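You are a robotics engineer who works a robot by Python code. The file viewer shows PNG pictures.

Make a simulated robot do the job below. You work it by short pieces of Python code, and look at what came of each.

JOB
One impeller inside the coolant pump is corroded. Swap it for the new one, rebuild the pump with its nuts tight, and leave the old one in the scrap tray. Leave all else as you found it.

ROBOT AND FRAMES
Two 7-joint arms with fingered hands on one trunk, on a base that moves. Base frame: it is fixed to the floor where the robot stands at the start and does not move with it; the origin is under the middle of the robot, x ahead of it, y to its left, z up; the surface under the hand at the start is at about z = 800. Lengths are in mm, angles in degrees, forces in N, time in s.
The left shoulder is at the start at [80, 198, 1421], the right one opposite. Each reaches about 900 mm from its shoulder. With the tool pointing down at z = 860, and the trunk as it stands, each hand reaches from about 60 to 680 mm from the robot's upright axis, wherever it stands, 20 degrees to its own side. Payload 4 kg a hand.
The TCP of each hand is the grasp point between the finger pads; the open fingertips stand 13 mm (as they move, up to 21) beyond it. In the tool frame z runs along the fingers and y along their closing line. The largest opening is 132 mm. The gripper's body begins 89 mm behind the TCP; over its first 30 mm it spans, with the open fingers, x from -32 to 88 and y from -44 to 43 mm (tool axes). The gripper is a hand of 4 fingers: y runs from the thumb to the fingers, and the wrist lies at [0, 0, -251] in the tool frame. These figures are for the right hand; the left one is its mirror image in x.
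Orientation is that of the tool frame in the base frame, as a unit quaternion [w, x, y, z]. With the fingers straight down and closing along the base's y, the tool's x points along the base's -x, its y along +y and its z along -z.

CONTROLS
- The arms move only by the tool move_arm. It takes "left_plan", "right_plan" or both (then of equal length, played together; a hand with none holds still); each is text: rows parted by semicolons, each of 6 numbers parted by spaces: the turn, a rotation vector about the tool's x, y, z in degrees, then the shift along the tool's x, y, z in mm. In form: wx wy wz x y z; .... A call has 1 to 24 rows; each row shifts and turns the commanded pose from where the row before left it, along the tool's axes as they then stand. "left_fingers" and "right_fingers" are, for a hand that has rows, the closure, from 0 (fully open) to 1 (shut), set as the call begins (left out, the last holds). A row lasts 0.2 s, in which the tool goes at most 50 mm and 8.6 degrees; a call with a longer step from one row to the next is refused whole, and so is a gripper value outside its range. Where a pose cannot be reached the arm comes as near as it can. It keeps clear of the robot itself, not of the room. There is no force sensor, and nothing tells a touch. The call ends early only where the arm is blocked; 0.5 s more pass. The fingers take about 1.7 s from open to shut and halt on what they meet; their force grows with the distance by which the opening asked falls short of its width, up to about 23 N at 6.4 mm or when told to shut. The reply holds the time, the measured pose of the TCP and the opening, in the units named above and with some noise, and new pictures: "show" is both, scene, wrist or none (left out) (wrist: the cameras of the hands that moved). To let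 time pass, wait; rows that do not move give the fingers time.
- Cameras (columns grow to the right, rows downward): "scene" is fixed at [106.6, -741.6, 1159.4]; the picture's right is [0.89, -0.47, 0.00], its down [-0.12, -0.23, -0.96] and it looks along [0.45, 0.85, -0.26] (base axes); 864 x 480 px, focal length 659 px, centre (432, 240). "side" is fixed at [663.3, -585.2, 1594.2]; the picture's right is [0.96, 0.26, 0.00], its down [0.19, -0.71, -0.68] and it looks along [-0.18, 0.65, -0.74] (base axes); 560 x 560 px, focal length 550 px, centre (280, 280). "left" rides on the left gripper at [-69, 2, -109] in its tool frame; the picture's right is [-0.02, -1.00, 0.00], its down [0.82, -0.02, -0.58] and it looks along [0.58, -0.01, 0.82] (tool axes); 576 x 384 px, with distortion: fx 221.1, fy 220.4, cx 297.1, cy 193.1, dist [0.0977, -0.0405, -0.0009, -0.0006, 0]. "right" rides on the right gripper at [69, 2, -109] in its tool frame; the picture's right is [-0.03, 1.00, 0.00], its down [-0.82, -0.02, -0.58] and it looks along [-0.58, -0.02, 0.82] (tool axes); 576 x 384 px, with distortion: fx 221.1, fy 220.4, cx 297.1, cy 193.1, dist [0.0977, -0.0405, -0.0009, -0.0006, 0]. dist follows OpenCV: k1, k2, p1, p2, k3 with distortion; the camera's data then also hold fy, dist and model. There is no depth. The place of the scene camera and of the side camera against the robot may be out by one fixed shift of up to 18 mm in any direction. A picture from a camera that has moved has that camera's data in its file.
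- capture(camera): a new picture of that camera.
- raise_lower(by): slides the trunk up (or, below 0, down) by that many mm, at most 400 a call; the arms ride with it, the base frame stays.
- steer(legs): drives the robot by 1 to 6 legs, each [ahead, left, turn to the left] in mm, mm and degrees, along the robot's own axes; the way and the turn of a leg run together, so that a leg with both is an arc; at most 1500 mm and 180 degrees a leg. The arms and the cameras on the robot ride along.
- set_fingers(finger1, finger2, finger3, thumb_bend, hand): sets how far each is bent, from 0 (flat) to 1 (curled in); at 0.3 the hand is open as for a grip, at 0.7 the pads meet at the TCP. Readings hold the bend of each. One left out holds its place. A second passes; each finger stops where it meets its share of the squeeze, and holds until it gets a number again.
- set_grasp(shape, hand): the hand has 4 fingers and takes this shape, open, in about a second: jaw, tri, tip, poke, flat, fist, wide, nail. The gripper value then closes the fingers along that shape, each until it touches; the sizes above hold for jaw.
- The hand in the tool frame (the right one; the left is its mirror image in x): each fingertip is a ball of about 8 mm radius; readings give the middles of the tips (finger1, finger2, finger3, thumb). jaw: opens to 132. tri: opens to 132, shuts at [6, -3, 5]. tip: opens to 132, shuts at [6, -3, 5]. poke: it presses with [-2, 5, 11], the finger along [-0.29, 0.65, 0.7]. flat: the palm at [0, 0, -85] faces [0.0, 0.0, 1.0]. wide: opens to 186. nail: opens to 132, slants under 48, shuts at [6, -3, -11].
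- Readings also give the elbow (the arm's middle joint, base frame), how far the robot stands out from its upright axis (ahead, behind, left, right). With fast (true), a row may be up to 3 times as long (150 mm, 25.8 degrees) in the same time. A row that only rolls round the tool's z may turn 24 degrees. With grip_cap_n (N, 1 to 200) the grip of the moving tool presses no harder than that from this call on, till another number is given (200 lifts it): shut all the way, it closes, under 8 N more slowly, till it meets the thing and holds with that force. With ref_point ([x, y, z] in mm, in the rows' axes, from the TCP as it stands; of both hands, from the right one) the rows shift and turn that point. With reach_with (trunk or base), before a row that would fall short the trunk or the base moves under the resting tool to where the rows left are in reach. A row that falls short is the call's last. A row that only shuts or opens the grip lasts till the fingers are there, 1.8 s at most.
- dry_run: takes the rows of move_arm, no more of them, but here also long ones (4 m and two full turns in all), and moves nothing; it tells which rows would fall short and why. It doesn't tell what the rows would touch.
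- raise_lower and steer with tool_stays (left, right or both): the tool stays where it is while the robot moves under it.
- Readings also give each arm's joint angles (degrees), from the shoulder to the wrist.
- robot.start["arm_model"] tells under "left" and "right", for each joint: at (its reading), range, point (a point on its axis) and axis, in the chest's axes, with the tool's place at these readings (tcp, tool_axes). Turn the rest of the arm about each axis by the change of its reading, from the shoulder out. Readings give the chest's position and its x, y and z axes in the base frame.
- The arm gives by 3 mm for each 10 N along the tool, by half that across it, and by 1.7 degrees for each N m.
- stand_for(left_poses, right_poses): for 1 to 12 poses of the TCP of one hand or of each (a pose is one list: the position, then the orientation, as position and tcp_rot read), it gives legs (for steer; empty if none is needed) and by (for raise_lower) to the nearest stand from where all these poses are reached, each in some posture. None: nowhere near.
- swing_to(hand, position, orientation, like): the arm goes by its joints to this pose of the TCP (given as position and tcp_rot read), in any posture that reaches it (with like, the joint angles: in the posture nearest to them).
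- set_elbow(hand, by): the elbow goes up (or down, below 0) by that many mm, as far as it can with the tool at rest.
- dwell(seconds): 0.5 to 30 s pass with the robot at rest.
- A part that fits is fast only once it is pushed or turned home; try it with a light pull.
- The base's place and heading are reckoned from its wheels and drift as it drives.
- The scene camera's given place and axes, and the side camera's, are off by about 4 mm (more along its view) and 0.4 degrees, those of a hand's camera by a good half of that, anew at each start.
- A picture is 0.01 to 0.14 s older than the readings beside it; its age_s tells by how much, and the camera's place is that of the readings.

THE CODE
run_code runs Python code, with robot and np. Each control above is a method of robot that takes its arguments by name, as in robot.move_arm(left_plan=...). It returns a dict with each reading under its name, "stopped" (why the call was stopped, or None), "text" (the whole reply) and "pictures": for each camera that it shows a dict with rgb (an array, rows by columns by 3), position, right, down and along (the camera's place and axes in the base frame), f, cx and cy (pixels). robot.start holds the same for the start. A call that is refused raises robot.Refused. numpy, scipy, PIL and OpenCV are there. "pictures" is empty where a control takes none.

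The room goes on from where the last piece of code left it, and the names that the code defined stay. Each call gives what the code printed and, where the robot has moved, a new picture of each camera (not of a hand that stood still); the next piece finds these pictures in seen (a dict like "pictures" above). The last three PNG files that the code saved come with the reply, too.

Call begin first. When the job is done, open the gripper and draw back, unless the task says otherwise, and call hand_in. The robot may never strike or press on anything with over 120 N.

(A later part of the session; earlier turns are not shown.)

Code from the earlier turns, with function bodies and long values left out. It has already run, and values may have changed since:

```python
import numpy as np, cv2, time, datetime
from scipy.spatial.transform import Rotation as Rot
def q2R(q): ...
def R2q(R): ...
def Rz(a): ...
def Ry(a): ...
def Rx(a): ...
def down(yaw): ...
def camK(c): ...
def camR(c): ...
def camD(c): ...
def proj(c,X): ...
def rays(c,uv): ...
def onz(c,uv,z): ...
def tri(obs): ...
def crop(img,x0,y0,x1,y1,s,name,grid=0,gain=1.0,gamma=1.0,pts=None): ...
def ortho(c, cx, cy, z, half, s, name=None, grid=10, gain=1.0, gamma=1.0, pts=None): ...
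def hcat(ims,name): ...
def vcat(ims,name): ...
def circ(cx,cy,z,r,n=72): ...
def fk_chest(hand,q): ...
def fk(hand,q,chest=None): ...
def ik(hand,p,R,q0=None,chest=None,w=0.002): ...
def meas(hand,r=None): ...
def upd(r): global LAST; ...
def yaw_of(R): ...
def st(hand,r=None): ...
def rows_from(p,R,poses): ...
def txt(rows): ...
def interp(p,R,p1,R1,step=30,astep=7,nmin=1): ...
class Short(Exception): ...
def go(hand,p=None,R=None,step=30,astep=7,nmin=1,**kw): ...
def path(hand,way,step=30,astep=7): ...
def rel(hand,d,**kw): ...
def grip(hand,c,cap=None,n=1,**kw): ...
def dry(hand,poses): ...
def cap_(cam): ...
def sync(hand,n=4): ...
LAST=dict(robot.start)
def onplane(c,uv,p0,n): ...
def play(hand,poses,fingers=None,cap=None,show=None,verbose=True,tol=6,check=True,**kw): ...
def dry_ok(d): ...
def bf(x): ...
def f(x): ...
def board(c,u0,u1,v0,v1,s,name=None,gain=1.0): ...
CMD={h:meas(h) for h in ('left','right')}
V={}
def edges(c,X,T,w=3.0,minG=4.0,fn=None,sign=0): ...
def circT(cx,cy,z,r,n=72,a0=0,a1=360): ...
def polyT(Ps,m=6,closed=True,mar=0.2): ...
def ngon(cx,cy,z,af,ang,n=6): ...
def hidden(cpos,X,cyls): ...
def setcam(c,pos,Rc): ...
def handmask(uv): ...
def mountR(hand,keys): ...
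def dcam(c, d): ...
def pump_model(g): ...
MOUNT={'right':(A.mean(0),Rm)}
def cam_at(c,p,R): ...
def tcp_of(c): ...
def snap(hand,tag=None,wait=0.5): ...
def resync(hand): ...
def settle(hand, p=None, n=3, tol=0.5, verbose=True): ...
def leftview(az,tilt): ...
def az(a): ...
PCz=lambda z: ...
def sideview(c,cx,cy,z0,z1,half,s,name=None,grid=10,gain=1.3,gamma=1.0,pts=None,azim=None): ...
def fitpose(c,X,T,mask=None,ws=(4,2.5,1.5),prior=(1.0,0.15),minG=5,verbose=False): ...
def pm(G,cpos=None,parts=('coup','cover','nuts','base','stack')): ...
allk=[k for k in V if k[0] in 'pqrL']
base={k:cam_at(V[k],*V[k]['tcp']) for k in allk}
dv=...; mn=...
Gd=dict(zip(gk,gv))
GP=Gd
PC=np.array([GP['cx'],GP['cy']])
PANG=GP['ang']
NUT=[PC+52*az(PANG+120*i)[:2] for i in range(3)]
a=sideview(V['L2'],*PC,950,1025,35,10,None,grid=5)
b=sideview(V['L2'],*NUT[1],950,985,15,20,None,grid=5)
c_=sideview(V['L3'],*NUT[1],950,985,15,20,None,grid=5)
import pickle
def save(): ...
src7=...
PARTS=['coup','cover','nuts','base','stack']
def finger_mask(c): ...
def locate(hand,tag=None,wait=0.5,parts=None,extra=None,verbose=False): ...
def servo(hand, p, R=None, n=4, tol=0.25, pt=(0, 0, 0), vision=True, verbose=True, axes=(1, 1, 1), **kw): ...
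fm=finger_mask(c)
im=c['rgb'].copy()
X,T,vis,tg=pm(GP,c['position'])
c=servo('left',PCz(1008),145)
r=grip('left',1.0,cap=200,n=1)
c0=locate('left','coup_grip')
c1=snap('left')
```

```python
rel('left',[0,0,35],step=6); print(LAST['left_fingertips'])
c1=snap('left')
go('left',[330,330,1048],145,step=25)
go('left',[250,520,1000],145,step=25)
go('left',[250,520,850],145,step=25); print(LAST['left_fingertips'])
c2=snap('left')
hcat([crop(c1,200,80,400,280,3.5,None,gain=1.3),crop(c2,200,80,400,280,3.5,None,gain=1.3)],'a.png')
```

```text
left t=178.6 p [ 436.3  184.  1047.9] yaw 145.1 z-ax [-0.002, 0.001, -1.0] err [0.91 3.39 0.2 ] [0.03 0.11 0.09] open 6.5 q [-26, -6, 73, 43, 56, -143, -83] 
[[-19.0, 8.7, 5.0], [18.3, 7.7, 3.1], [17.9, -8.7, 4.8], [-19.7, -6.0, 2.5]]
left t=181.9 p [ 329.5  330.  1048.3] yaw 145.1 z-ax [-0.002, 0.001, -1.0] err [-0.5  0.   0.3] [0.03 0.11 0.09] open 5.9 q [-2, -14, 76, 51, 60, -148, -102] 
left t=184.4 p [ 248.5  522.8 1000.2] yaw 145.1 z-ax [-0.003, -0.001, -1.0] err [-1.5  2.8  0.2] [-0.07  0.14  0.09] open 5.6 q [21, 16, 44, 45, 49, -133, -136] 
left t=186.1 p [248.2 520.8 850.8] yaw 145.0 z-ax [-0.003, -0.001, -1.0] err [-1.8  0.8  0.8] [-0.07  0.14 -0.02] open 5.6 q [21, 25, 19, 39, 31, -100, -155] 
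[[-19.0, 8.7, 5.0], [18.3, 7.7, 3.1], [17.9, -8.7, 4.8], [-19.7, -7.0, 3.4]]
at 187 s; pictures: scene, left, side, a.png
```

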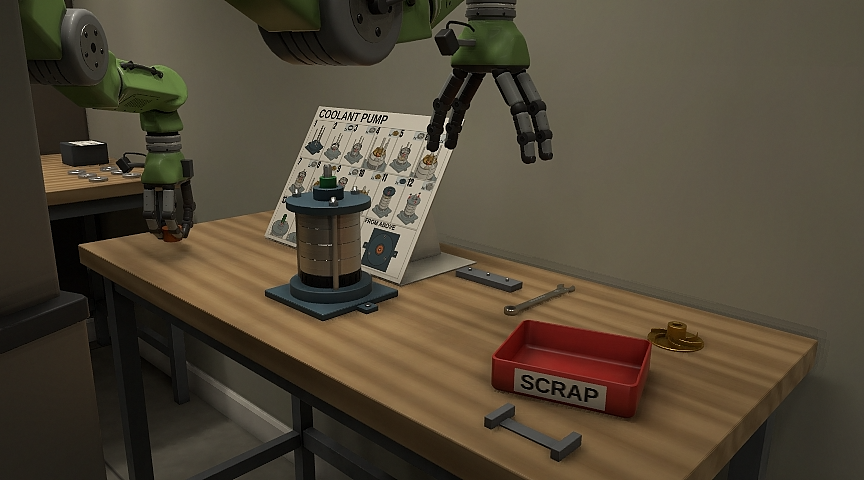

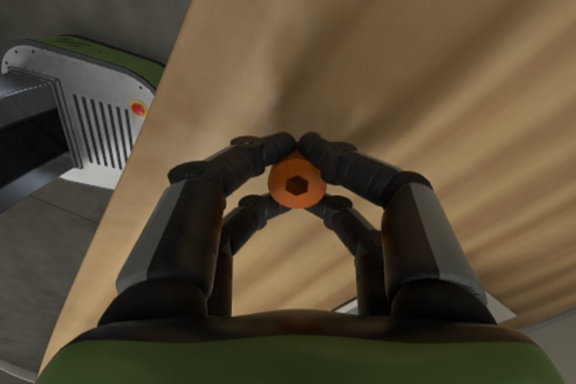

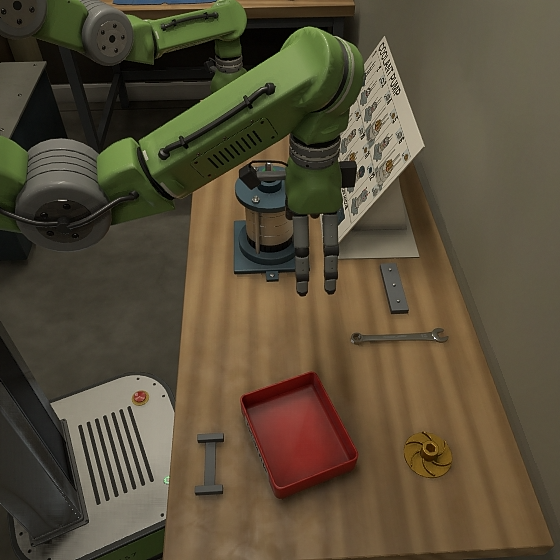

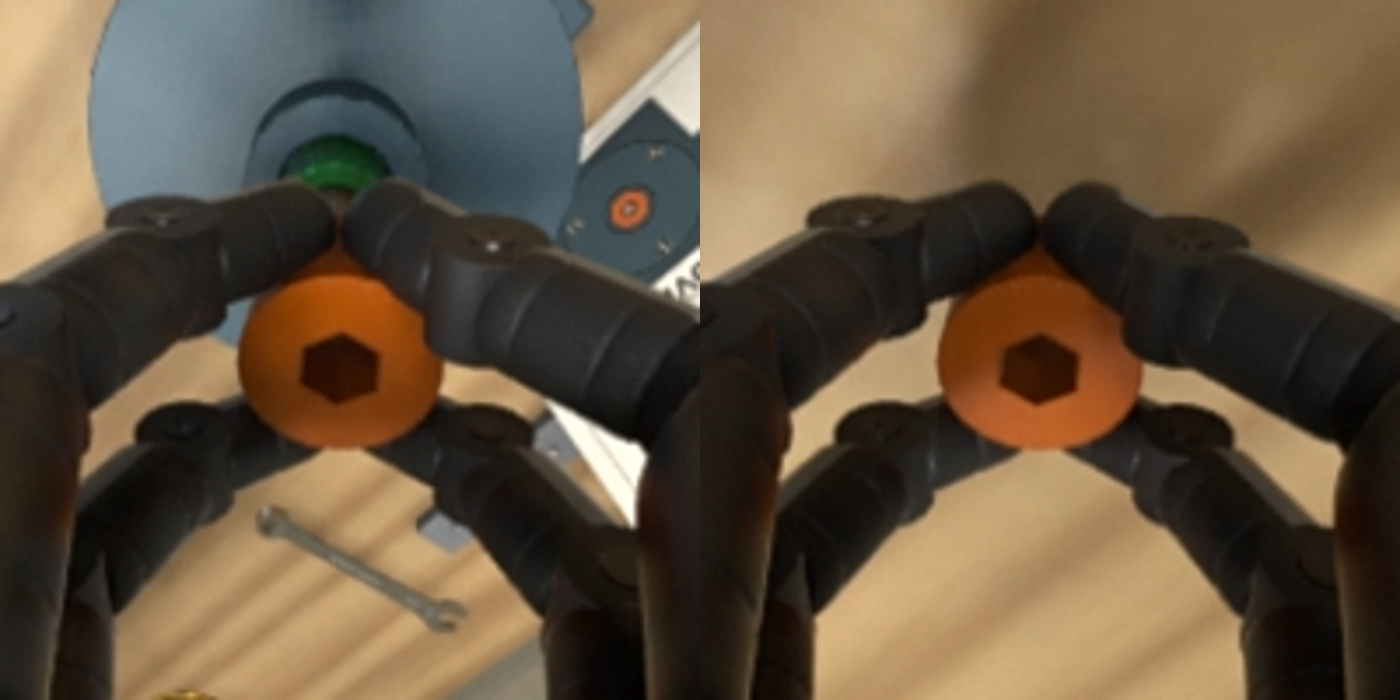

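```python
go('left',[250,520,823],step=8); settle('left')
for i in range(8):
    rel('left',[0,0,-1],verbose=False); print(CMD['left'][0][2],meas('left')[0],LAST['left_fingertips'][0])
c2=snap('left'); crop(c2,200,80,400,280,3.5,'a.png',gain=1.3)
```

```text
left t=187.9 p [249.7 520.1 822.2] yaw 145.0 z-ax [-0.003, -0.001, -1.0] err [-0.3  0.1 -0.8] [-0.07  0.14 -0.02] open 5.6 q [21, 29, 14, 35, 28, -93, -158] 
left t=191.7 p [250.  521.3 823.3] yaw 145.0 z-ax [-0.003, -0.001, -1.0] err [0.  1.3 0.3] [-0.07  0.14 -0.02] open 5.6 q [21, 30, 13, 35, 28, -92, -158] 
822.0 [250.5 520.5 822.1] [-19.0, 8.7, 5.0]
821.0 [250.2 522.  819.4] [-19.0, 8.7, 5.0]
820.0 [250.1 521.8 819.3] [-19.0, 8.7, 5.0]
819.0 [250.4 521.2 818.6] [-19.0, 8.7, 5.0]
818.0 [250.4 520.6 817. ] [-19.0, 8.7, 5.0]
817.0 [250.3 520.7 817. ] [-19.0, 8.7, 5.0]
816.0 [250.3 520.7 816.7] [-19.0, 8.7, 5.0]
815.0 [250.6 520.5 816.7] [-19.0, 8.7, 5.0]
at 198 s; pictures: scene, left, side, a.png
```

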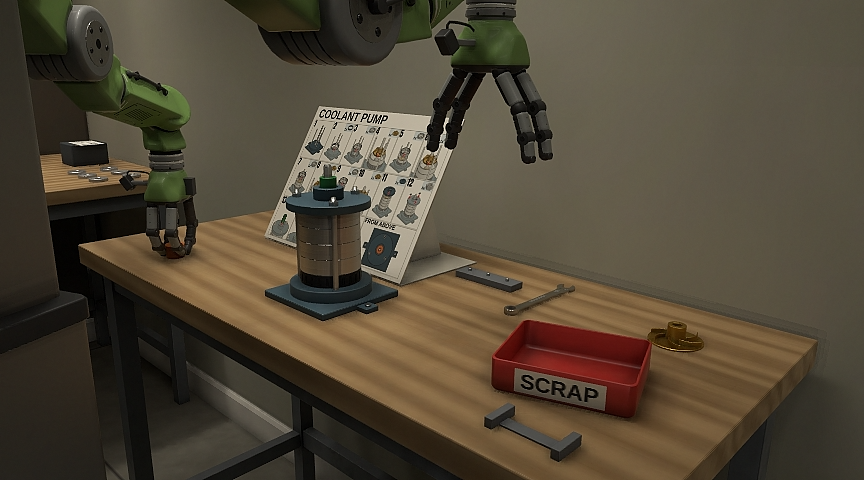

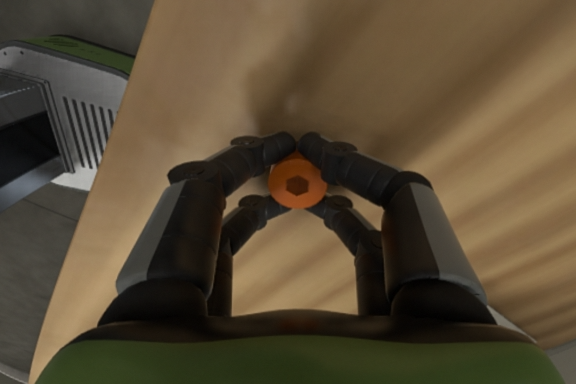

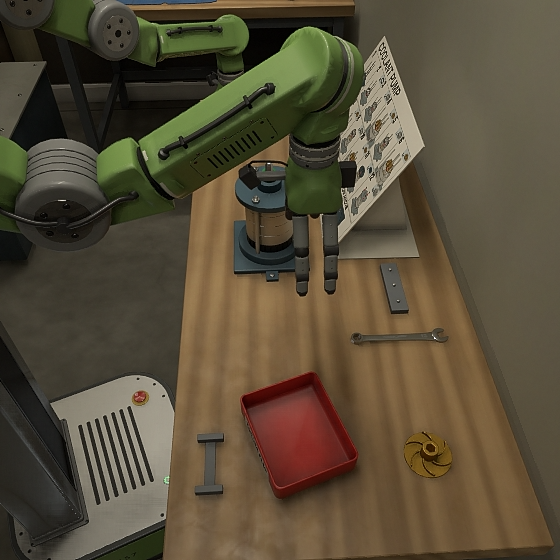

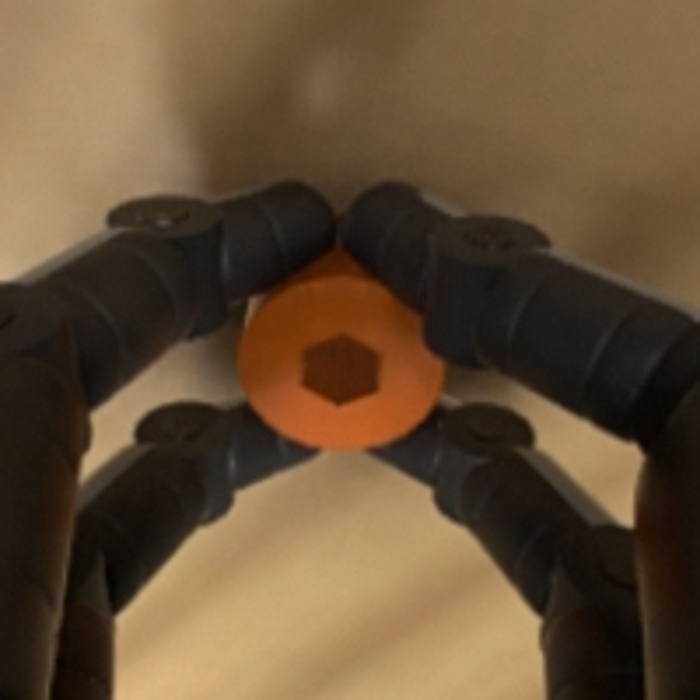

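```python
ZT=800.2
rel('left',[0,0,1.2],verbose=False)
grip('left',0.6); PLACE={'coup':meas('left')}
c=snap('left','coup_table')
rel('left',[0,0,50],step=12); c2=snap('left','coup_table2')
go('left',[290,420,1040],145)
PARTS=['cover','nuts','base','stack']
PL=np.array([-18,0,5.])
def tcp_for(pt_world,R,pt):
    if np.isscalar(R): R=down(R)
    return np.array(pt_world,float)-R@np.array(pt,float)
go('left',tcp_for(PCz(1030),145,PL),145)
c3=servo('left',PCz(1030),145,pt=PL,tol=0.4,extra=[(*PC,13,974,1010)])
hcat([crop(c,200,80,400,280,2.5,None,gain=1.3),crop(c2,200,30,400,230,2.5,None,gain=1.3),crop(c3,220,60,380,220,3.2,None,gain=1.3)],'a.png')
```

```text
left t=200.1 p [249.6 521.4 816.5] yaw 145.0 z-ax [-0.003, -0.001, -1.0] err [-0.4  1.4  0.3] [-0.07  0.14 -0.02] open 53.7 q [21, 31, 11, 33, 27, -90, -159] 
left t=201.9 p [249.  521.1 865.5] yaw 145.1 z-ax [-0.001, 0.003, -1.0] err [-1.   1.1 -0.7] [0.14 0.07 0.09] open 53.2 q [21, 23, 22, 40, 32, -104, -153] 
left t=204.2 p [ 291.7  422.  1042.1] yaw 145.0 z-ax [-0.001, 0.004, -1.0] err [1.7 2.  2.1] [ 0.25  0.04 -0.02] open 53.0 q [10, -2, 64, 50, 60, -148, -114] 
left t=207.1 p [ 450.5  169.1 1033.9] yaw 145.0 z-ax [-0.001, 0.003, -1.0] err [ 0.5  -1.68 -1.1 ] [ 0.14  0.07 -0.02] open 53.0 q [-28, -2, 70, 42, 54, -141, -82] 
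  servo 0 [-1.5   0.47  0.88] [-0.14  0.   -0.04]
  servo 1 [-0.46 -1.23 -0.53] [ 0.01 -0.11  0.01]
  servo 2 [-0.01  0.13  0.14] [-0.17 -0.12 -0.  ]
at 210 s; pictures: scene, left, side, a.png
```

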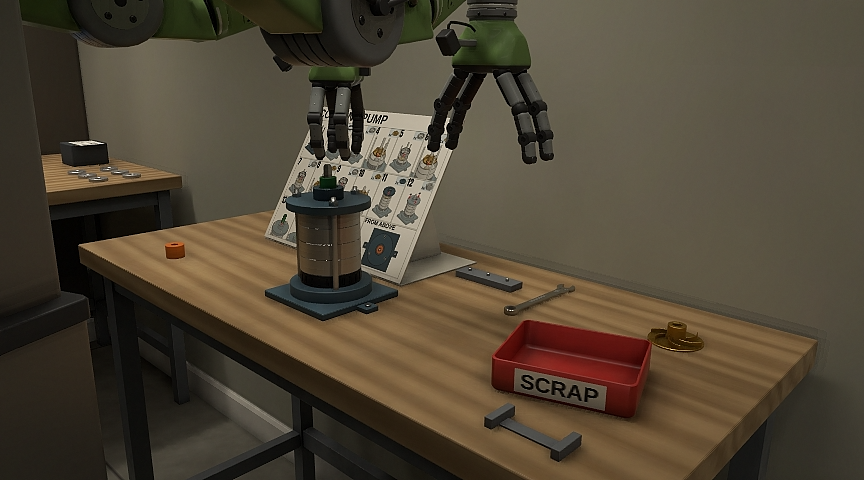

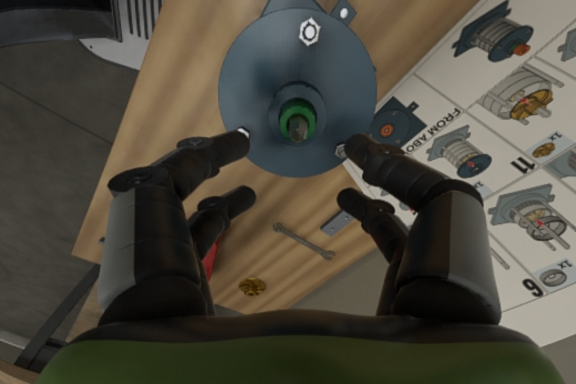

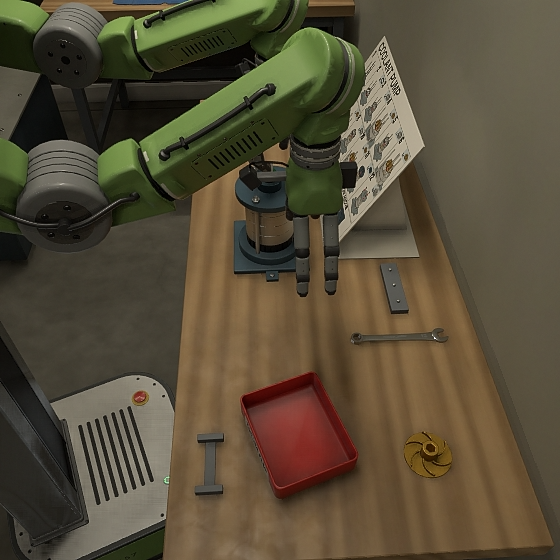

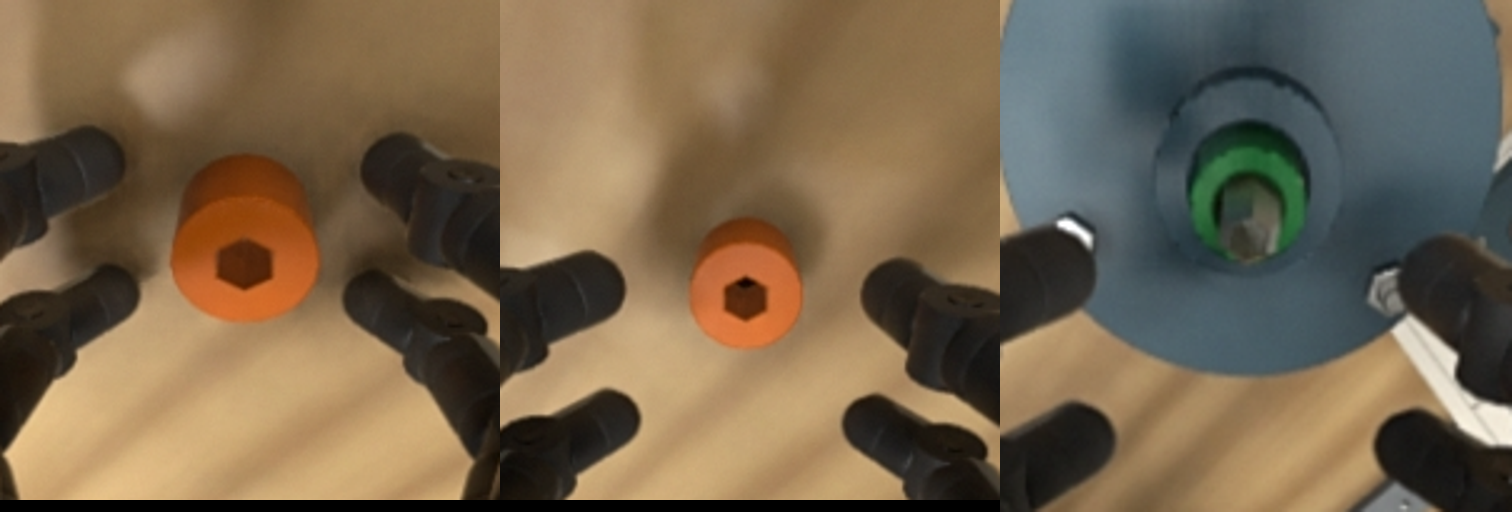

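```python
go('left',tcp_for(PCz(984.5),145,PL),step=12)
c=servo('left',PCz(984.5),145,pt=PL,tol=0.45,extra=[(*PC,13,974,1010)])
r=grip('left',1.0,cap=14); print(r['left_fingertips'],r['left_bend'])
c0=locate('left','sleeve_grip',extra=[(*PC,13,974,1010)]); print(c0['true'][0]+c0['true'][1]@PL)
rel('left',[0,0,6],step=2)
c1=snap('left'); print(LAST['left_fingertips'])
hcat([crop(c0,200,60,400,260,3.5,None,gain=1.5),crop(c1,200,60,400,260,3.5,None,gain=1.5)],'a.png')
```

```text
left t=210.8 p [449.5 171.3 988.6] yaw 145.0 z-ax [-0.004, 0.001, -1.0] err [-0.5   0.52 -0.9 ] [ 0.07  0.22 -0.02] open 53.0 q [-28, -2, 62, 45, 49, -133, -88] 
  servo 0 [ 0.24 -0.05  0.46] [-0.09 -0.02  0.01]
left t=213.2 p [449.3 170.9 989.8] yaw 145.0 z-ax [-0.003, 0.003, -1.0] err [-0.47  0.07  0.76] [ 0.18  0.18 -0.02] open 15.8 q [-28, -2, 62, 45, 49, -133, -88] 
[[-18.9, 19.1, 5.9], [17.5, 14.5, 4.5], [18.6, -14.8, 4.8], [-17.9, -16.4, 4.8]] [0.64, 0.66, 0.66, 0.65]
[434.55 180.78 984.97]
left t=214.9 p [448.1 170.4 996.2] yaw 145.1 z-ax [0.0, -0.0, -1.0] err [-1.67 -0.43  1.16] [0.   0.   0.09] open 9.5 q [-28, -2, 63, 45, 50, -134, -88] 
[[-18.4, 14.1, 4.8], [17.8, 3.8, 2.7], [18.2, -3.4, 2.4], [-17.8, -13.8, 4.6]]
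at 215 s; pictures: scene, left, side, a.png
```

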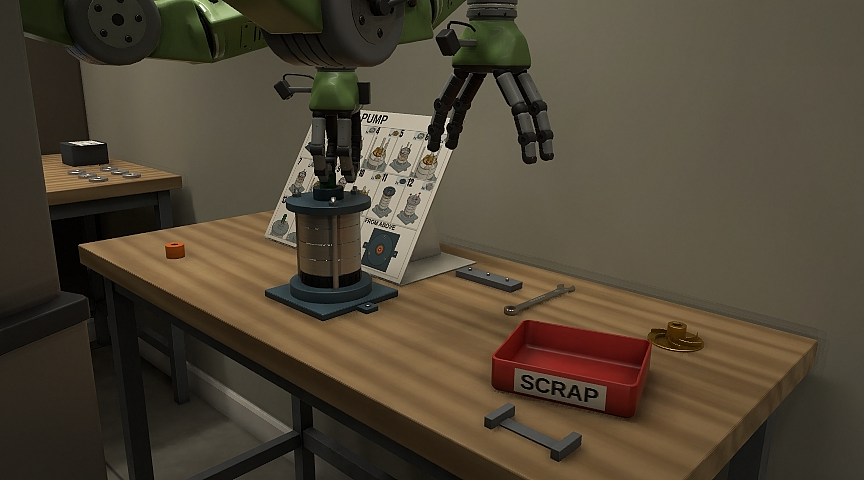

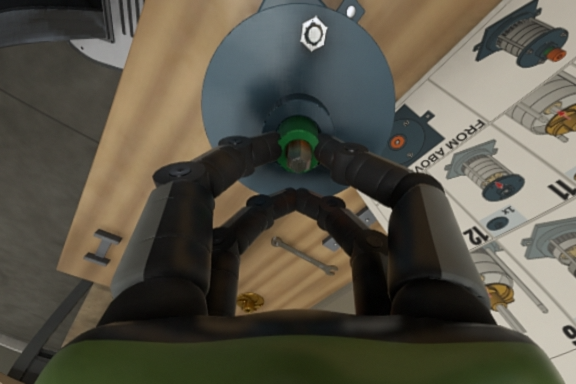

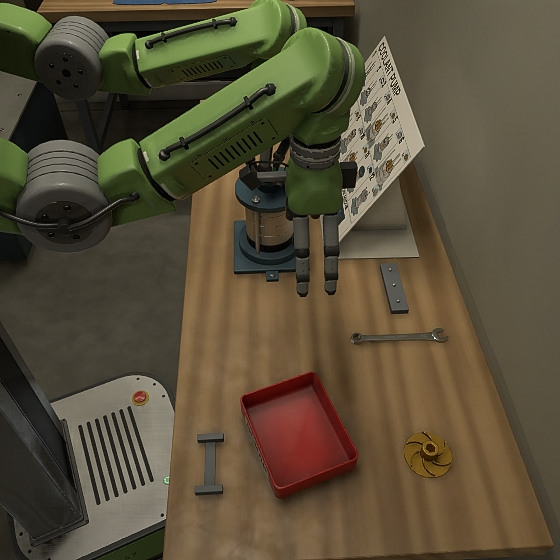

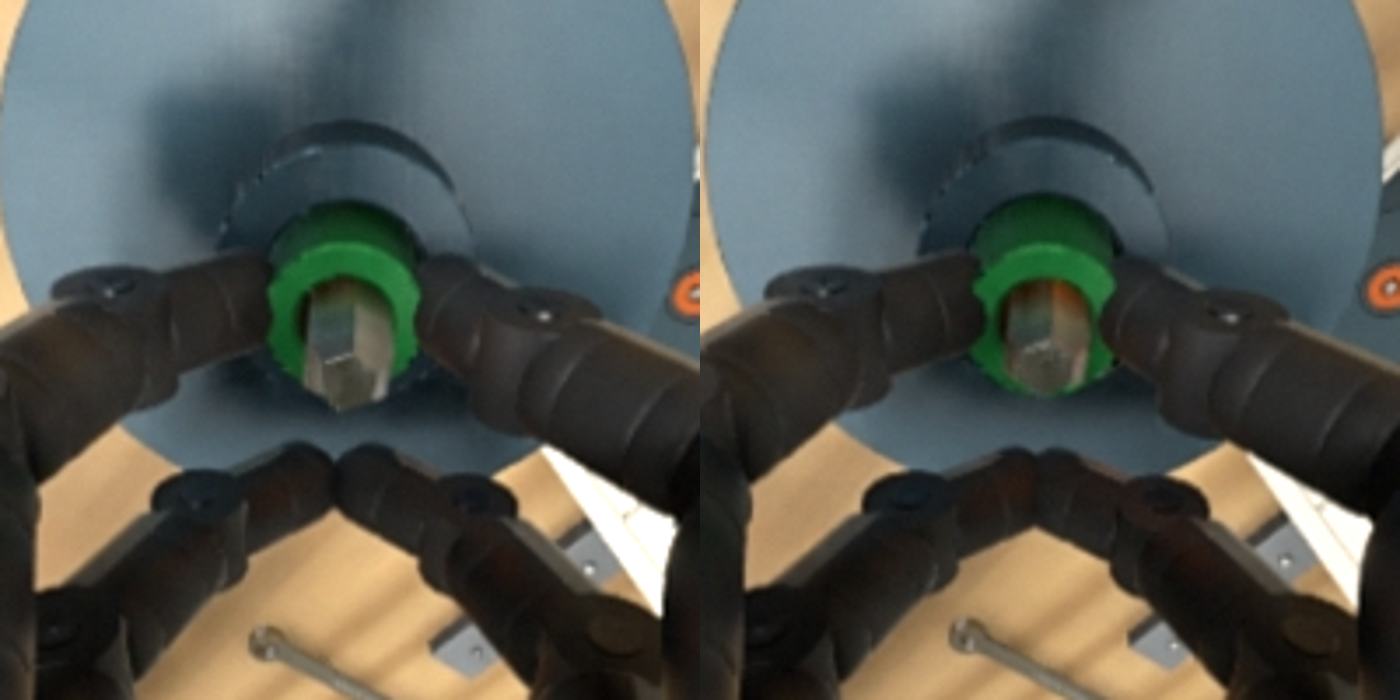

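```python
rel('left',[0,0,40],step=4); c1=snap('left'); s1=cap_('scene')
rel('left',[0,0,40],step=4); c2=snap('left'); s2=cap_('scene'); print(LAST['left_fingertips'])
hcat([crop(c1,200,60,400,260,3.5,None,gain=1.5),crop(c2,200,60,400,260,3.5,None,gain=1.5)],'a.png')
hcat([crop(s1,280,80,380,220,6,None,gain=1.5),crop(s2,280,80,380,220,6,None,gain=1.5)],'b.png')
```

```text
left t=217.8 p [ 448.8  171.7 1035.5] yaw 145.1 z-ax [0.0, -0.0, -1.0] err [-0.97  0.87  0.46] [0.   0.   0.09] open 9.5 q [-28, -2, 70, 41, 54, -141, -83] 
left t=220.8 p [ 449.1  172.5 1076.2] yaw 145.1 z-ax [0.0, -0.0, -1.0] err [-0.67  1.67  1.16] [0.   0.   0.09] open 9.0 q [-28, -2, 78, 36, 59, -147, -78] 
[[-18.4, 14.1, 4.8], [17.8, 3.8, 2.7], [18.2, -3.4, 2.4], [-18.5, -14.9, 5.1]]
at 221 s; pictures: scene, left, side, a.png, b.png
```

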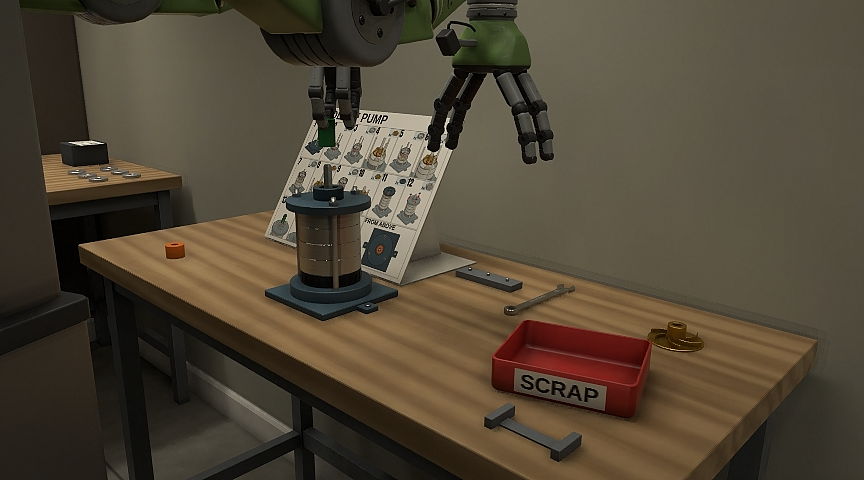

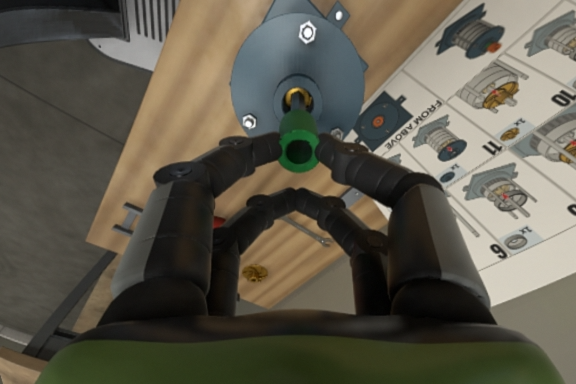

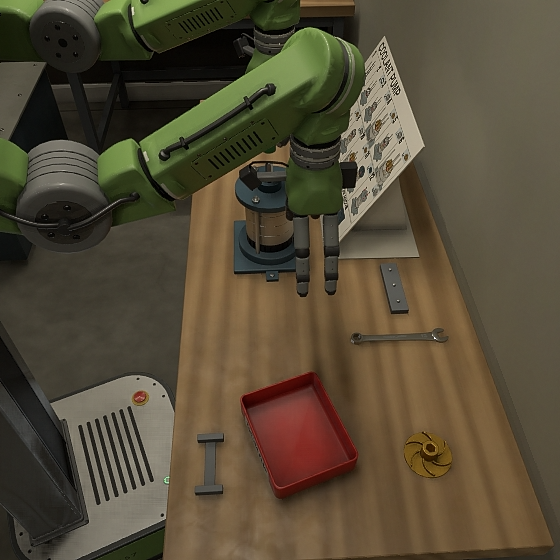

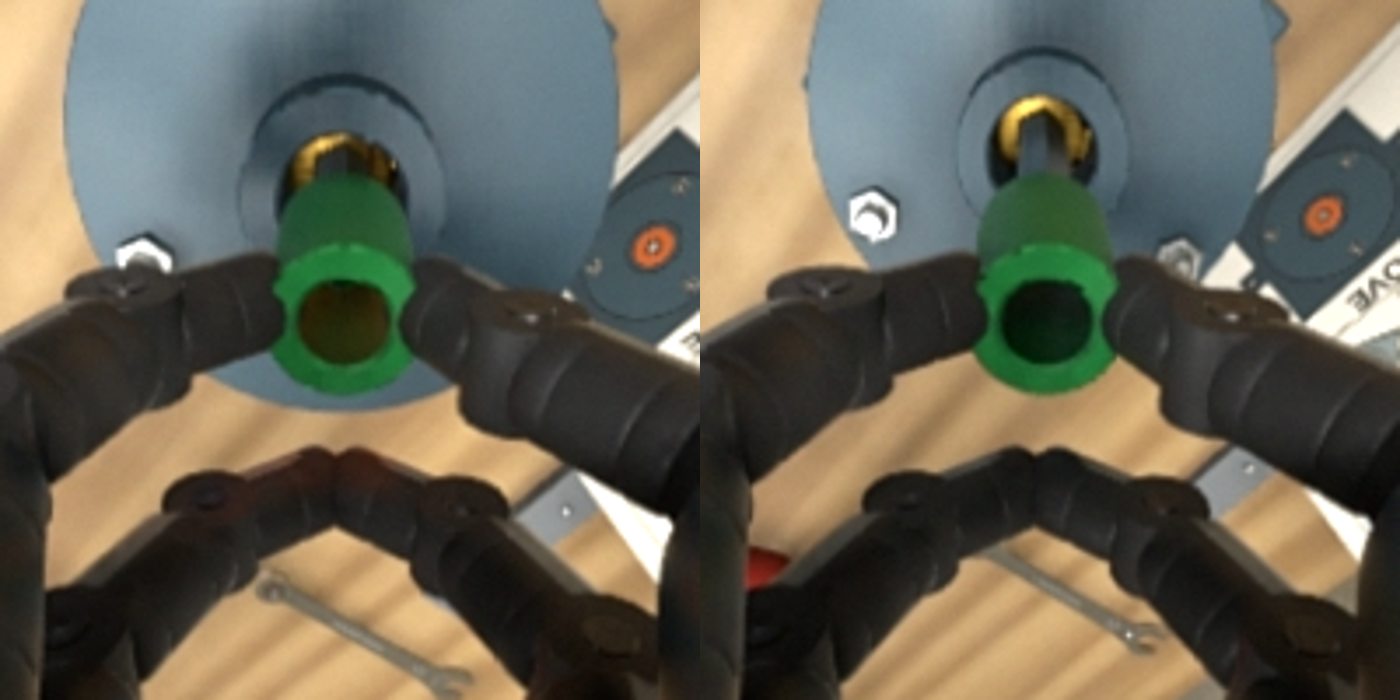

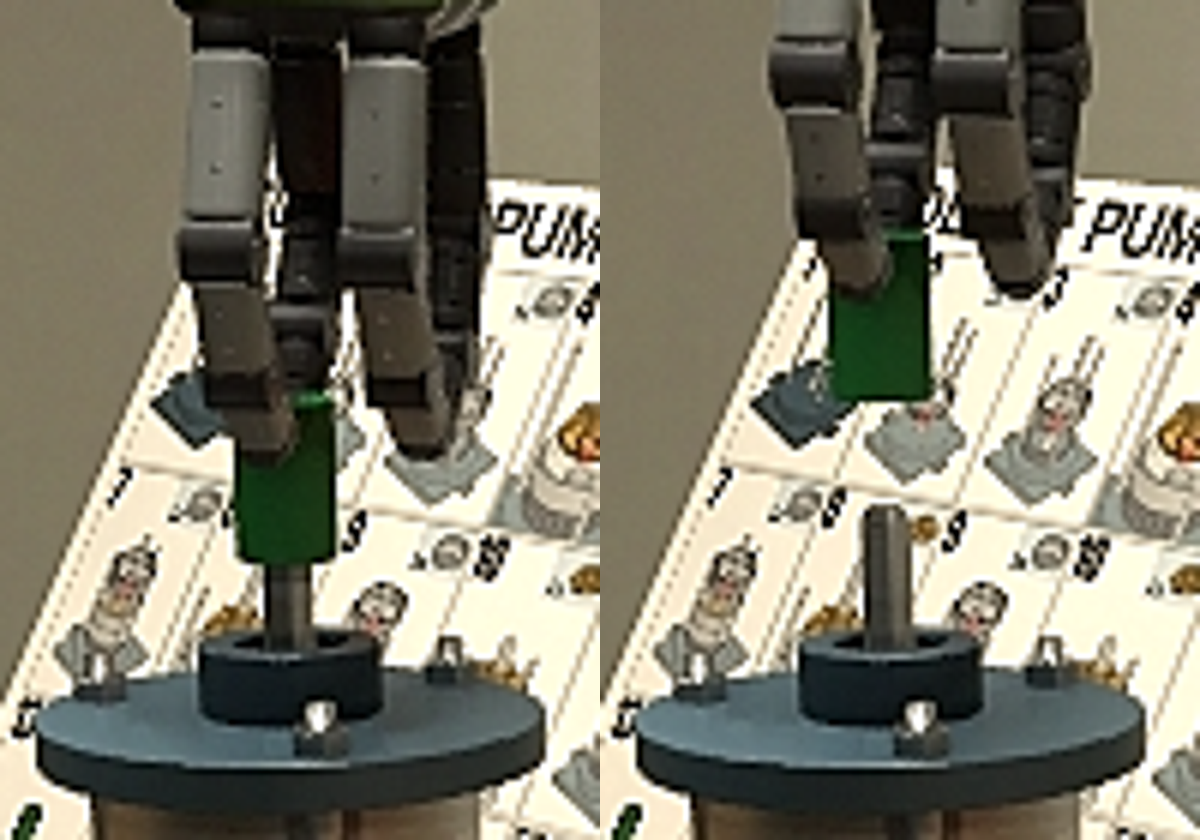

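```python
src8=r'''
def touch(hand,zmin,dz=1.0,lag=1.3,verbose=True,d=(0,0,-1.)):
    # step along d until the measured pose lags the command
    d=np.array(d,float); e0=[]; hist=[]
    upd(robot.dwell(seconds=0.5)); base=(meas(hand)[0]-CMD[hand][0])@d; cnt=0
    while CMD[hand][0][2]>zmin:
        rel(hand,d*dz,verbose=False,tol=15); e=base-(meas(hand)[0]-CMD[hand][0])@d
        hist.append((round(CMD[hand][0][2],1),round(meas(hand)[0][2],1)))
        cnt=cnt+1 if e>lag else 0
        if cnt>=2 or e>2*lag: break
    if verbose: print('touch',[(float(a),float(b)) for a,b in hist])
    return cnt>0,e
'''
open('mot5.py','w').write(src8); exec(src8)
go('left',[350,330,1070],145,step=25)
go('left',tcp_for([345,465,900],145,PL),145,step=25)
go('left',tcp_for([345,465,843],145,PL),step=10); settle('left')
hit,e=touch('left',835)
c2=snap('left'); crop(c2,200,60,400,260,3.5,'a.png',gain=1.5)
ortho(V['coup_table2'],280,450,ZT,200,2.2,'b.png',grid=50)
```

```text
left t=223.9 p [ 348.1  331.5 1070.1] yaw 145.1 z-ax [0.0, -0.0, -1.0] err [-1.9  1.5  0.1] [0.   0.   0.09] open 9.0 q [-4, -10, 81, 42, 61, -149, -100] 
left t=226.3 p [359.9 455.4 905. ] yaw 145.0 z-ax [-0.001, -0.004, -1.0] err [0.16 0.72 0.  ] [-0.22  0.07 -0.02] open 8.9 q [7, 22, 31, 36, 35, -109, -136] 
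left t=227.9 p [359.9 455.3 848.9] yaw 145.0 z-ax [-0.003, -0.001, -1.0] err [0.16 0.62 0.9 ] [-0.07  0.14 -0.02] open 8.9 q [7, 29, 20, 31, 29, -96, -142] 
left t=230.8 p [358.6 454.1 848.7] yaw 145.1 z-ax [-0.002, 0.001, -1.0] err [-1.14 -0.58  0.7 ] [0.03 0.11 0.09] open 8.9 q [7, 29, 19, 31, 29, -95, -142] 
touch [(847.0, 845.7), (846.0, 844.3), (845.0, 843.4), (844.0, 841.3), (843.0, 841.0), (842.0, 840.8), (841.0, 839.2), (840.0, 839.9), (839.0, 839.7)]
at 236 s; pictures: scene, left, side, a.png, b.png
```

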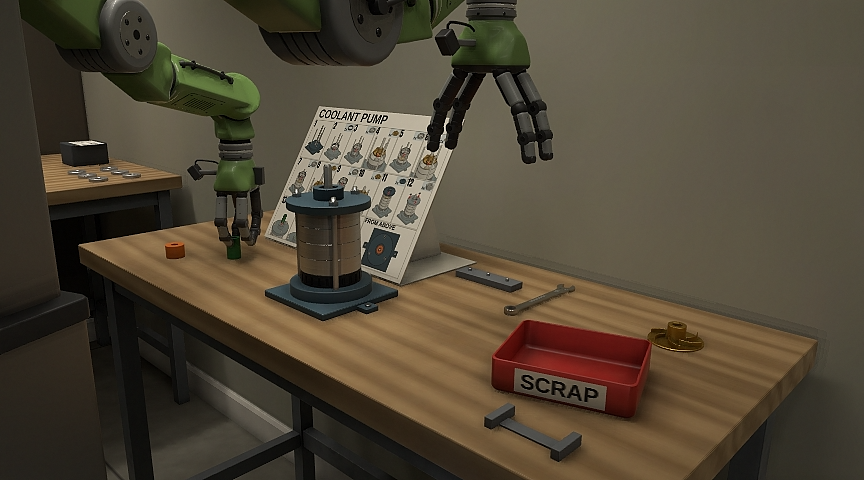

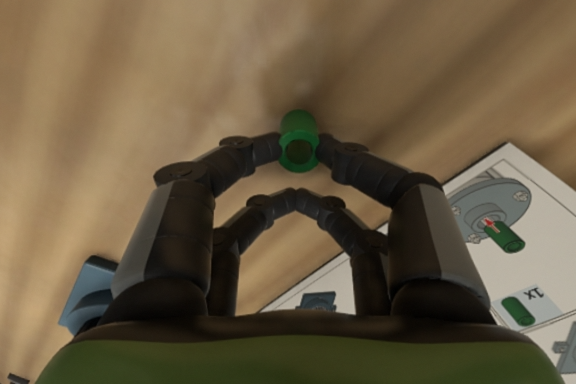

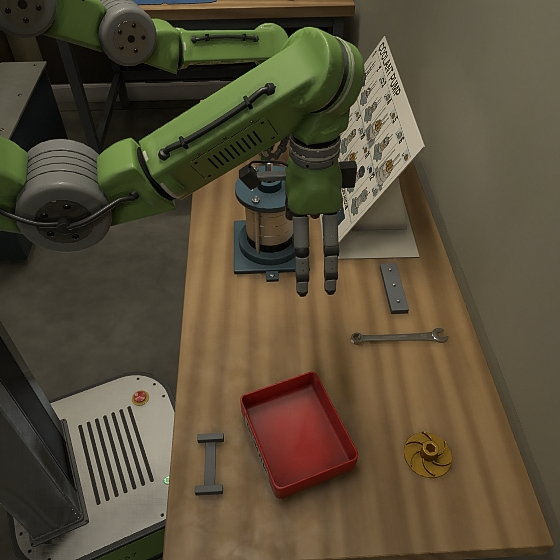

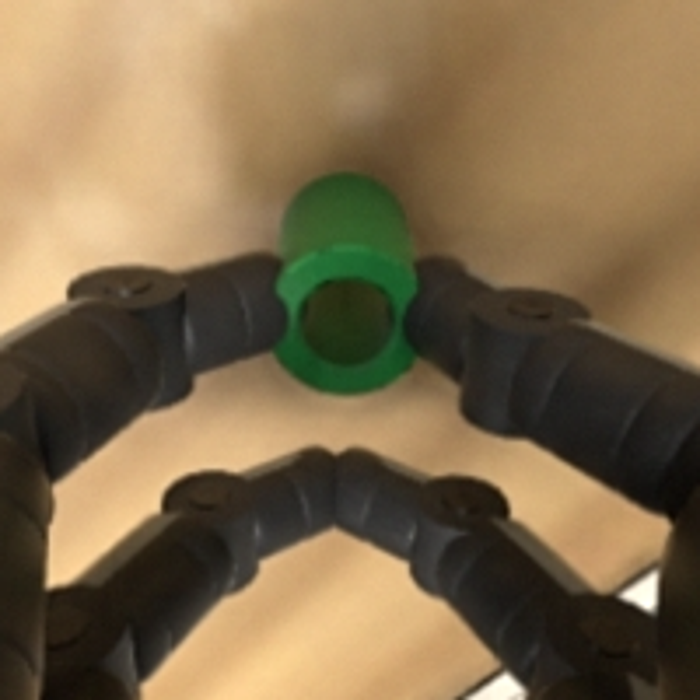

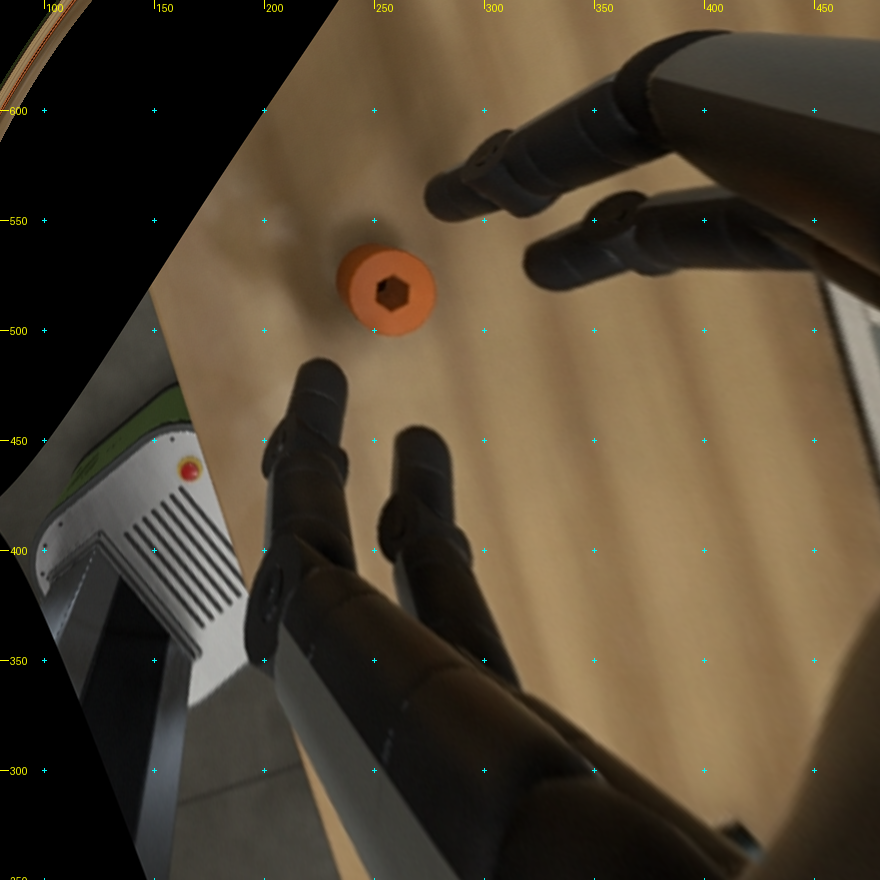

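```python
rel('left',[0,0,1.5],verbose=False)
grip('left',0.6); PLACE['sleeve']=meas('left'); c=snap('left','sleeve_table')
rel('left',[0,0,60],step=12); c2=snap('left','sleeve_table2')
go('left',[270,380,1000],leftview(-45,20))
resync('right')
go('right',[600,-120,1000],20)
go('right',[500,-260,900],60,tol=8); snap('right','rest1')
go('right',[490,-280,870],-20,tol=8); snap('right','rest2')
a=ortho(V['rest1'],475,-290,812,75,4.5,grid=20,gain=1.3); b=ortho(V['rest2'],475,-290,812,75,4.5,grid=20,gain=1.3); hcat([a,b],'a.png')
hcat([crop(c,200,60,400,260,3,None,gain=1.5),crop(c2,200,0,400,200,3,None,gain=1.5)],'b.png')
```

```text
left t=237.9 p [361.4 454.5 839.5] yaw 145.1 z-ax [-0.002, 0.001, -1.0] err [ 1.66 -0.18 -1.  ] [0.03 0.11 0.09] open 52.9 q [7, 31, 17, 30, 28, -93, -143] 
left t=239.8 p [358.9 454.9 899.5] yaw 145.1 z-ax [-0.002, 0.001, -1.0] err [-0.84  0.22 -1.  ] [0.03 0.11 0.09] open 52.8 q [7, 22, 31, 36, 35, -108, -137] 
left t=242.0 p [ 269.9  378.8 1001.1] yaw 135.0 z-ax [0.245, -0.236, -0.94] err [-0.1 -1.2  1.1] [ 0.34 -0.21  0.06] open 52.8 q [20, -14, 69, 51, 75, -140, -134] 
right t=243.9 p [ 601.  -120.4  998.6] yaw 19.9 z-ax [0.0, -0.002, -1.0] err [ 1.  -0.4 -1.4] [-0.11 -0.02 -0.08] open 131.8 q [22, -27, 72, 65, 124, 142, 32] 
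right t=246.0 p [ 541.7 -200.6  940.5] yaw 43.2 z-ax [-0.003, 0.003, -1.0] err [41.7 59.4 40.5] [  0.14   0.21 -16.82] open 131.8 q [34, -39, 62, 85, 128, 137, 0] STOP: stopped in row 6 (right hand): the arm was blocked (arm near the robot's body); the commanded pose is now the measured one
time: 246.0
left_position: [271.6, 380.7, 997.9]
left_tcp_rot: [0.066, 0.91, -0.377, 0.16]
left_opening: 52.8
left_shape: jaw
left_bend: [0.54, 0.54, 0.54, 0.54]
left_fingertips: [[-18.3, 34.1, 5.3], [17.8, 32.8, 6.0], [19.0, -34.1, 5.3], [-18.6, -35.2, 4.3]]
left_joint angles: [20.3, -14.8, 74.2, 45.8, 74.8, -140.4, -134.6]
left_elbow: [56.1, 176.1, 1190.7]
right_position: [541.7, -200.6, 940.5]
right_tcp_rot: [-0.001, -0.368, 0.93, 0.002]
right_opening: 131.8
right_shape: jaw
right_bend: [0.3, 0.3, 0.3, 0.3]
right_fingertips: [[17.9, 73.9, 5.2], [-18.1, 74.3, 4.5], [-17.3, -74.4, 4.5], [18.3, -74.4, 6.4]]
right_joint angles: [34.1, -39.1, 61.8, 84.8, 128.3, 137.2, 0.5]
right_elbow: [239.1, -231.6, 1137.1]
right joints allow a turn about the tool's z of: [190.0, -20.0]
trunk travel left (down, up): [-818.0, 22.0]
robot x, y, heading: [60.7, -133.6, 39.4]
stands out: [557.0, 275.0, 408.0, 446.0]
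chest position: [62.2, -128.5, 1407.7]
chest axes: [[0.77, 0.638, -0.002], [-0.638, 0.77, 0.0], [0.0016, 0.0012, 1.0]]
stopped in row 6 (right hand): the arm was blocked (arm near the robot's body); the commanded pose is now the measured one
Traceback (most recent call last):
  File "code34", line 8, in <module>
    go('right',[500,-260,900],60,tol=8); snap('right','rest1')
    ~~^^^^^^^^^^^^^^^^^^^^^^^^^^^^^^^^^
Short: stopped in row 6 (right hand): the arm was blocked (arm near the robot's body); the commanded pose is now the measured one
at 246 s; pictures: scene, right, left, side
```

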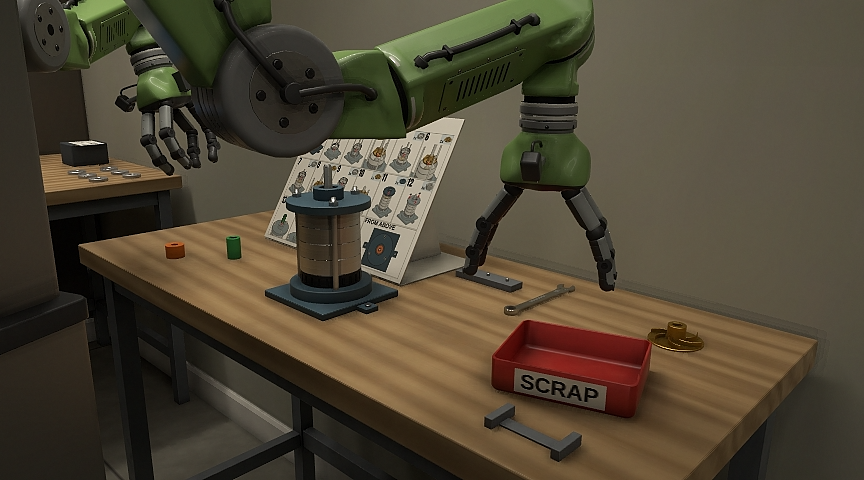

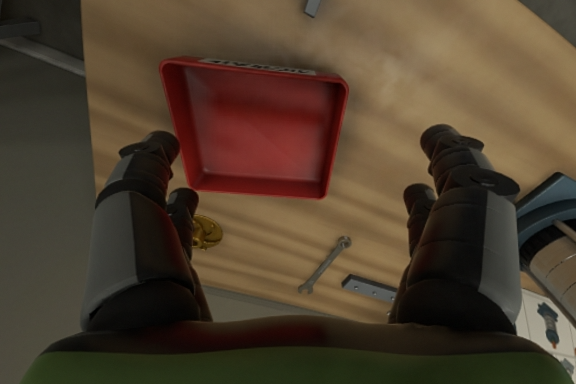

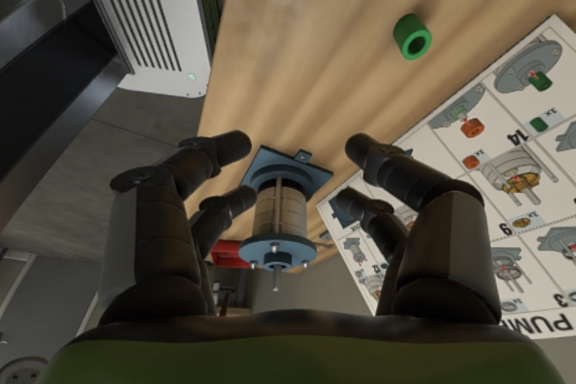

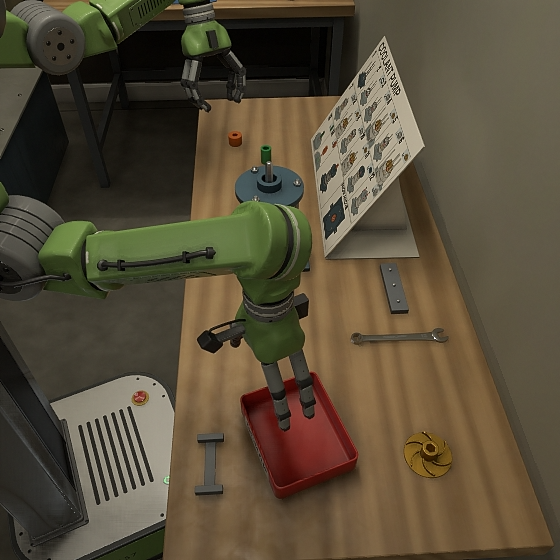

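```python
PR=np.array([18,0,5.]); PRf=np.array([-18,0,5.])
N3d=lambda i,z: np.array([NUT[i][0],NUT[i][1],z])
go('right',[600,-80,990],60,tol=8)
go('right',[520,60,1055],100,tol=8)
go('right',tcp_for(N3d(1,1045),138,PR),138,tol=8)
grip('right',0.8)
go('right',tcp_for(N3d(1,1000),138,PR),138,step=15,tol=8); settle('right')
grip('left',0.0)
resync('left'); go('left',N3d(1,975)-100*az(-42),leftview(-42,45))
ims=[]
for shp,cl_ in (('jaw',0.85),('nail',0.85)):
    if shp=='nail':
        rel('right',[0,0,45],step=15); upd(robot.set_grasp(shape=shp,hand='right')); grip('right',cl_,n=3); rel('right',[0,0,-60],step=15)
    else: grip('right',cl_,n=3)
    c=snap('left','fing_'+shp); p,R=meas('right'); tips=np.array(LAST['right_fingertips']); print(shp,p,tips)
    q=p+R@np.array([-18,0,0]); ims.append(sideview(c,q[0],q[1],p[2]-25,p[2]+100,70,5,None,gain=2.2,gamma=0.8,pts=p+tips@R.T,azim=-42))
hcat(ims,'a.png')
```

```text
right t=247.5 p [598.4 -82.1 991.7] yaw 60.0 z-ax [0.0, 0.0, -1.0] err [-1.6 -2.1  1.7] [0. 0. 0.] open 131.8 q [17, -23, 68, 66, 122, 145, -5] 
right t=249.4 p [ 518.    61.2 1059.4] yaw 100.1 z-ax [0.004, -0.001, -1.0] err [-2.   1.2  4.4] [-0.06 -0.25  0.14] open 131.8 q [-8, -22, 85, 52, 116, 153, -27] 
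right t=252.0 p [ 381.7  230.6 1049.3] yaw 137.7 z-ax [0.008, -0.001, -1.0] err [-1.58  2.6  -0.7 ] [-0.06 -0.47 -0.31] open 131.8 q [-34, 3, 67, 41, 122, 144, -31] 
right t=254.5 p [ 381.7  230.2 1049.5] yaw 137.7 z-ax [0.008, -0.001, -1.0] err [-1.58  2.2  -0.5 ] [-0.06 -0.47 -0.31] open 23.0 q [-34, 3, 67, 41, 122, 144, -31] 
right t=255.5 p [ 383.2  230.5 1006.1] yaw 137.7 z-ax [0.008, -0.001, -1.0] err [-0.08  2.5   1.1 ] [-0.06 -0.47 -0.31] open 26.9 q [-34, 3, 59, 45, 128, 137, -26] 
right t=258.5 p [ 382.8  228.2 1005. ] yaw 137.7 z-ax [0.008, -0.001, -1.0] err [-0.48  0.2   0.  ] [-0.06 -0.47 -0.31] open 26.9 q [-34, 3, 59, 45, 128, 136, -25] 
left t=259.9 p [270.2 380.9 999.5] yaw 135.0 z-ax [0.242, -0.239, -0.94] err [ 0.2  0.9 -0.5] [ 0.17 -0.02  0.02] open 131.6 q [20, -15, 73, 47, 74, -139, -136] 
left t=261.1 p [321.  283.3 975.3] yaw 138.2 z-ax [0.527, -0.466, -0.711] err [-1.35  0.43  0.3 ] [0.34 0.08 0.27] open 131.2 q [20, -25, 69, 50, 89, -126, -141] 
right t=262.4 p [ 383.   228.2 1005.1] yaw 137.8 z-ax [0.007, 0.002, -1.0] err [-0.28  0.2   0.1 ] [ 0.09 -0.4  -0.2 ] open 18.6 q [-34, 3, 59, 45, 128, 136, -25] 
jaw [ 383.   228.2 1005.1] [[ 17.9  17.3   5.6]
 [-17.9  18.    5.2]
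 [-17.4 -18.    4.8]
 [ 18.6 -17.7   4.9]]
right t=264.0 p [ 382.5  228.5 1049.9] yaw 137.7 z-ax [0.007, 0.002, -1.0] err [-0.78  0.5  -0.1 ] [ 0.09 -0.4  -0.31] open 18.5 q [-34, 3, 67, 42, 122, 145, -31] 
right t=267.9 p [ 382.6  228.6 1049.7] yaw 137.7 z-ax [0.007, 0.002, -1.0] err [-0.68  0.6  -0.3 ] [ 0.09 -0.4  -0.31] open 19.4 q [-34, 3, 67, 41, 122, 145, -31] 
right t=269.1 p [384.  228.9 990.9] yaw 137.7 z-ax [0.007, 0.002, -1.0] err [0.72 0.9  0.9 ] [ 0.09 -0.4  -0.35] open 19.4 q [-34, 4, 56, 47, 130, 134, -24] 
nail [383.8 228.6 991. ] [[ 17.6  18.2 -11.2]
 [-18.4  17.7 -10.7]
 [-17.2 -16.5 -10.8]
 [ 18.4 -18.  -10.6]]
at 270 s; pictures: scene, right, left, side, a.png
```

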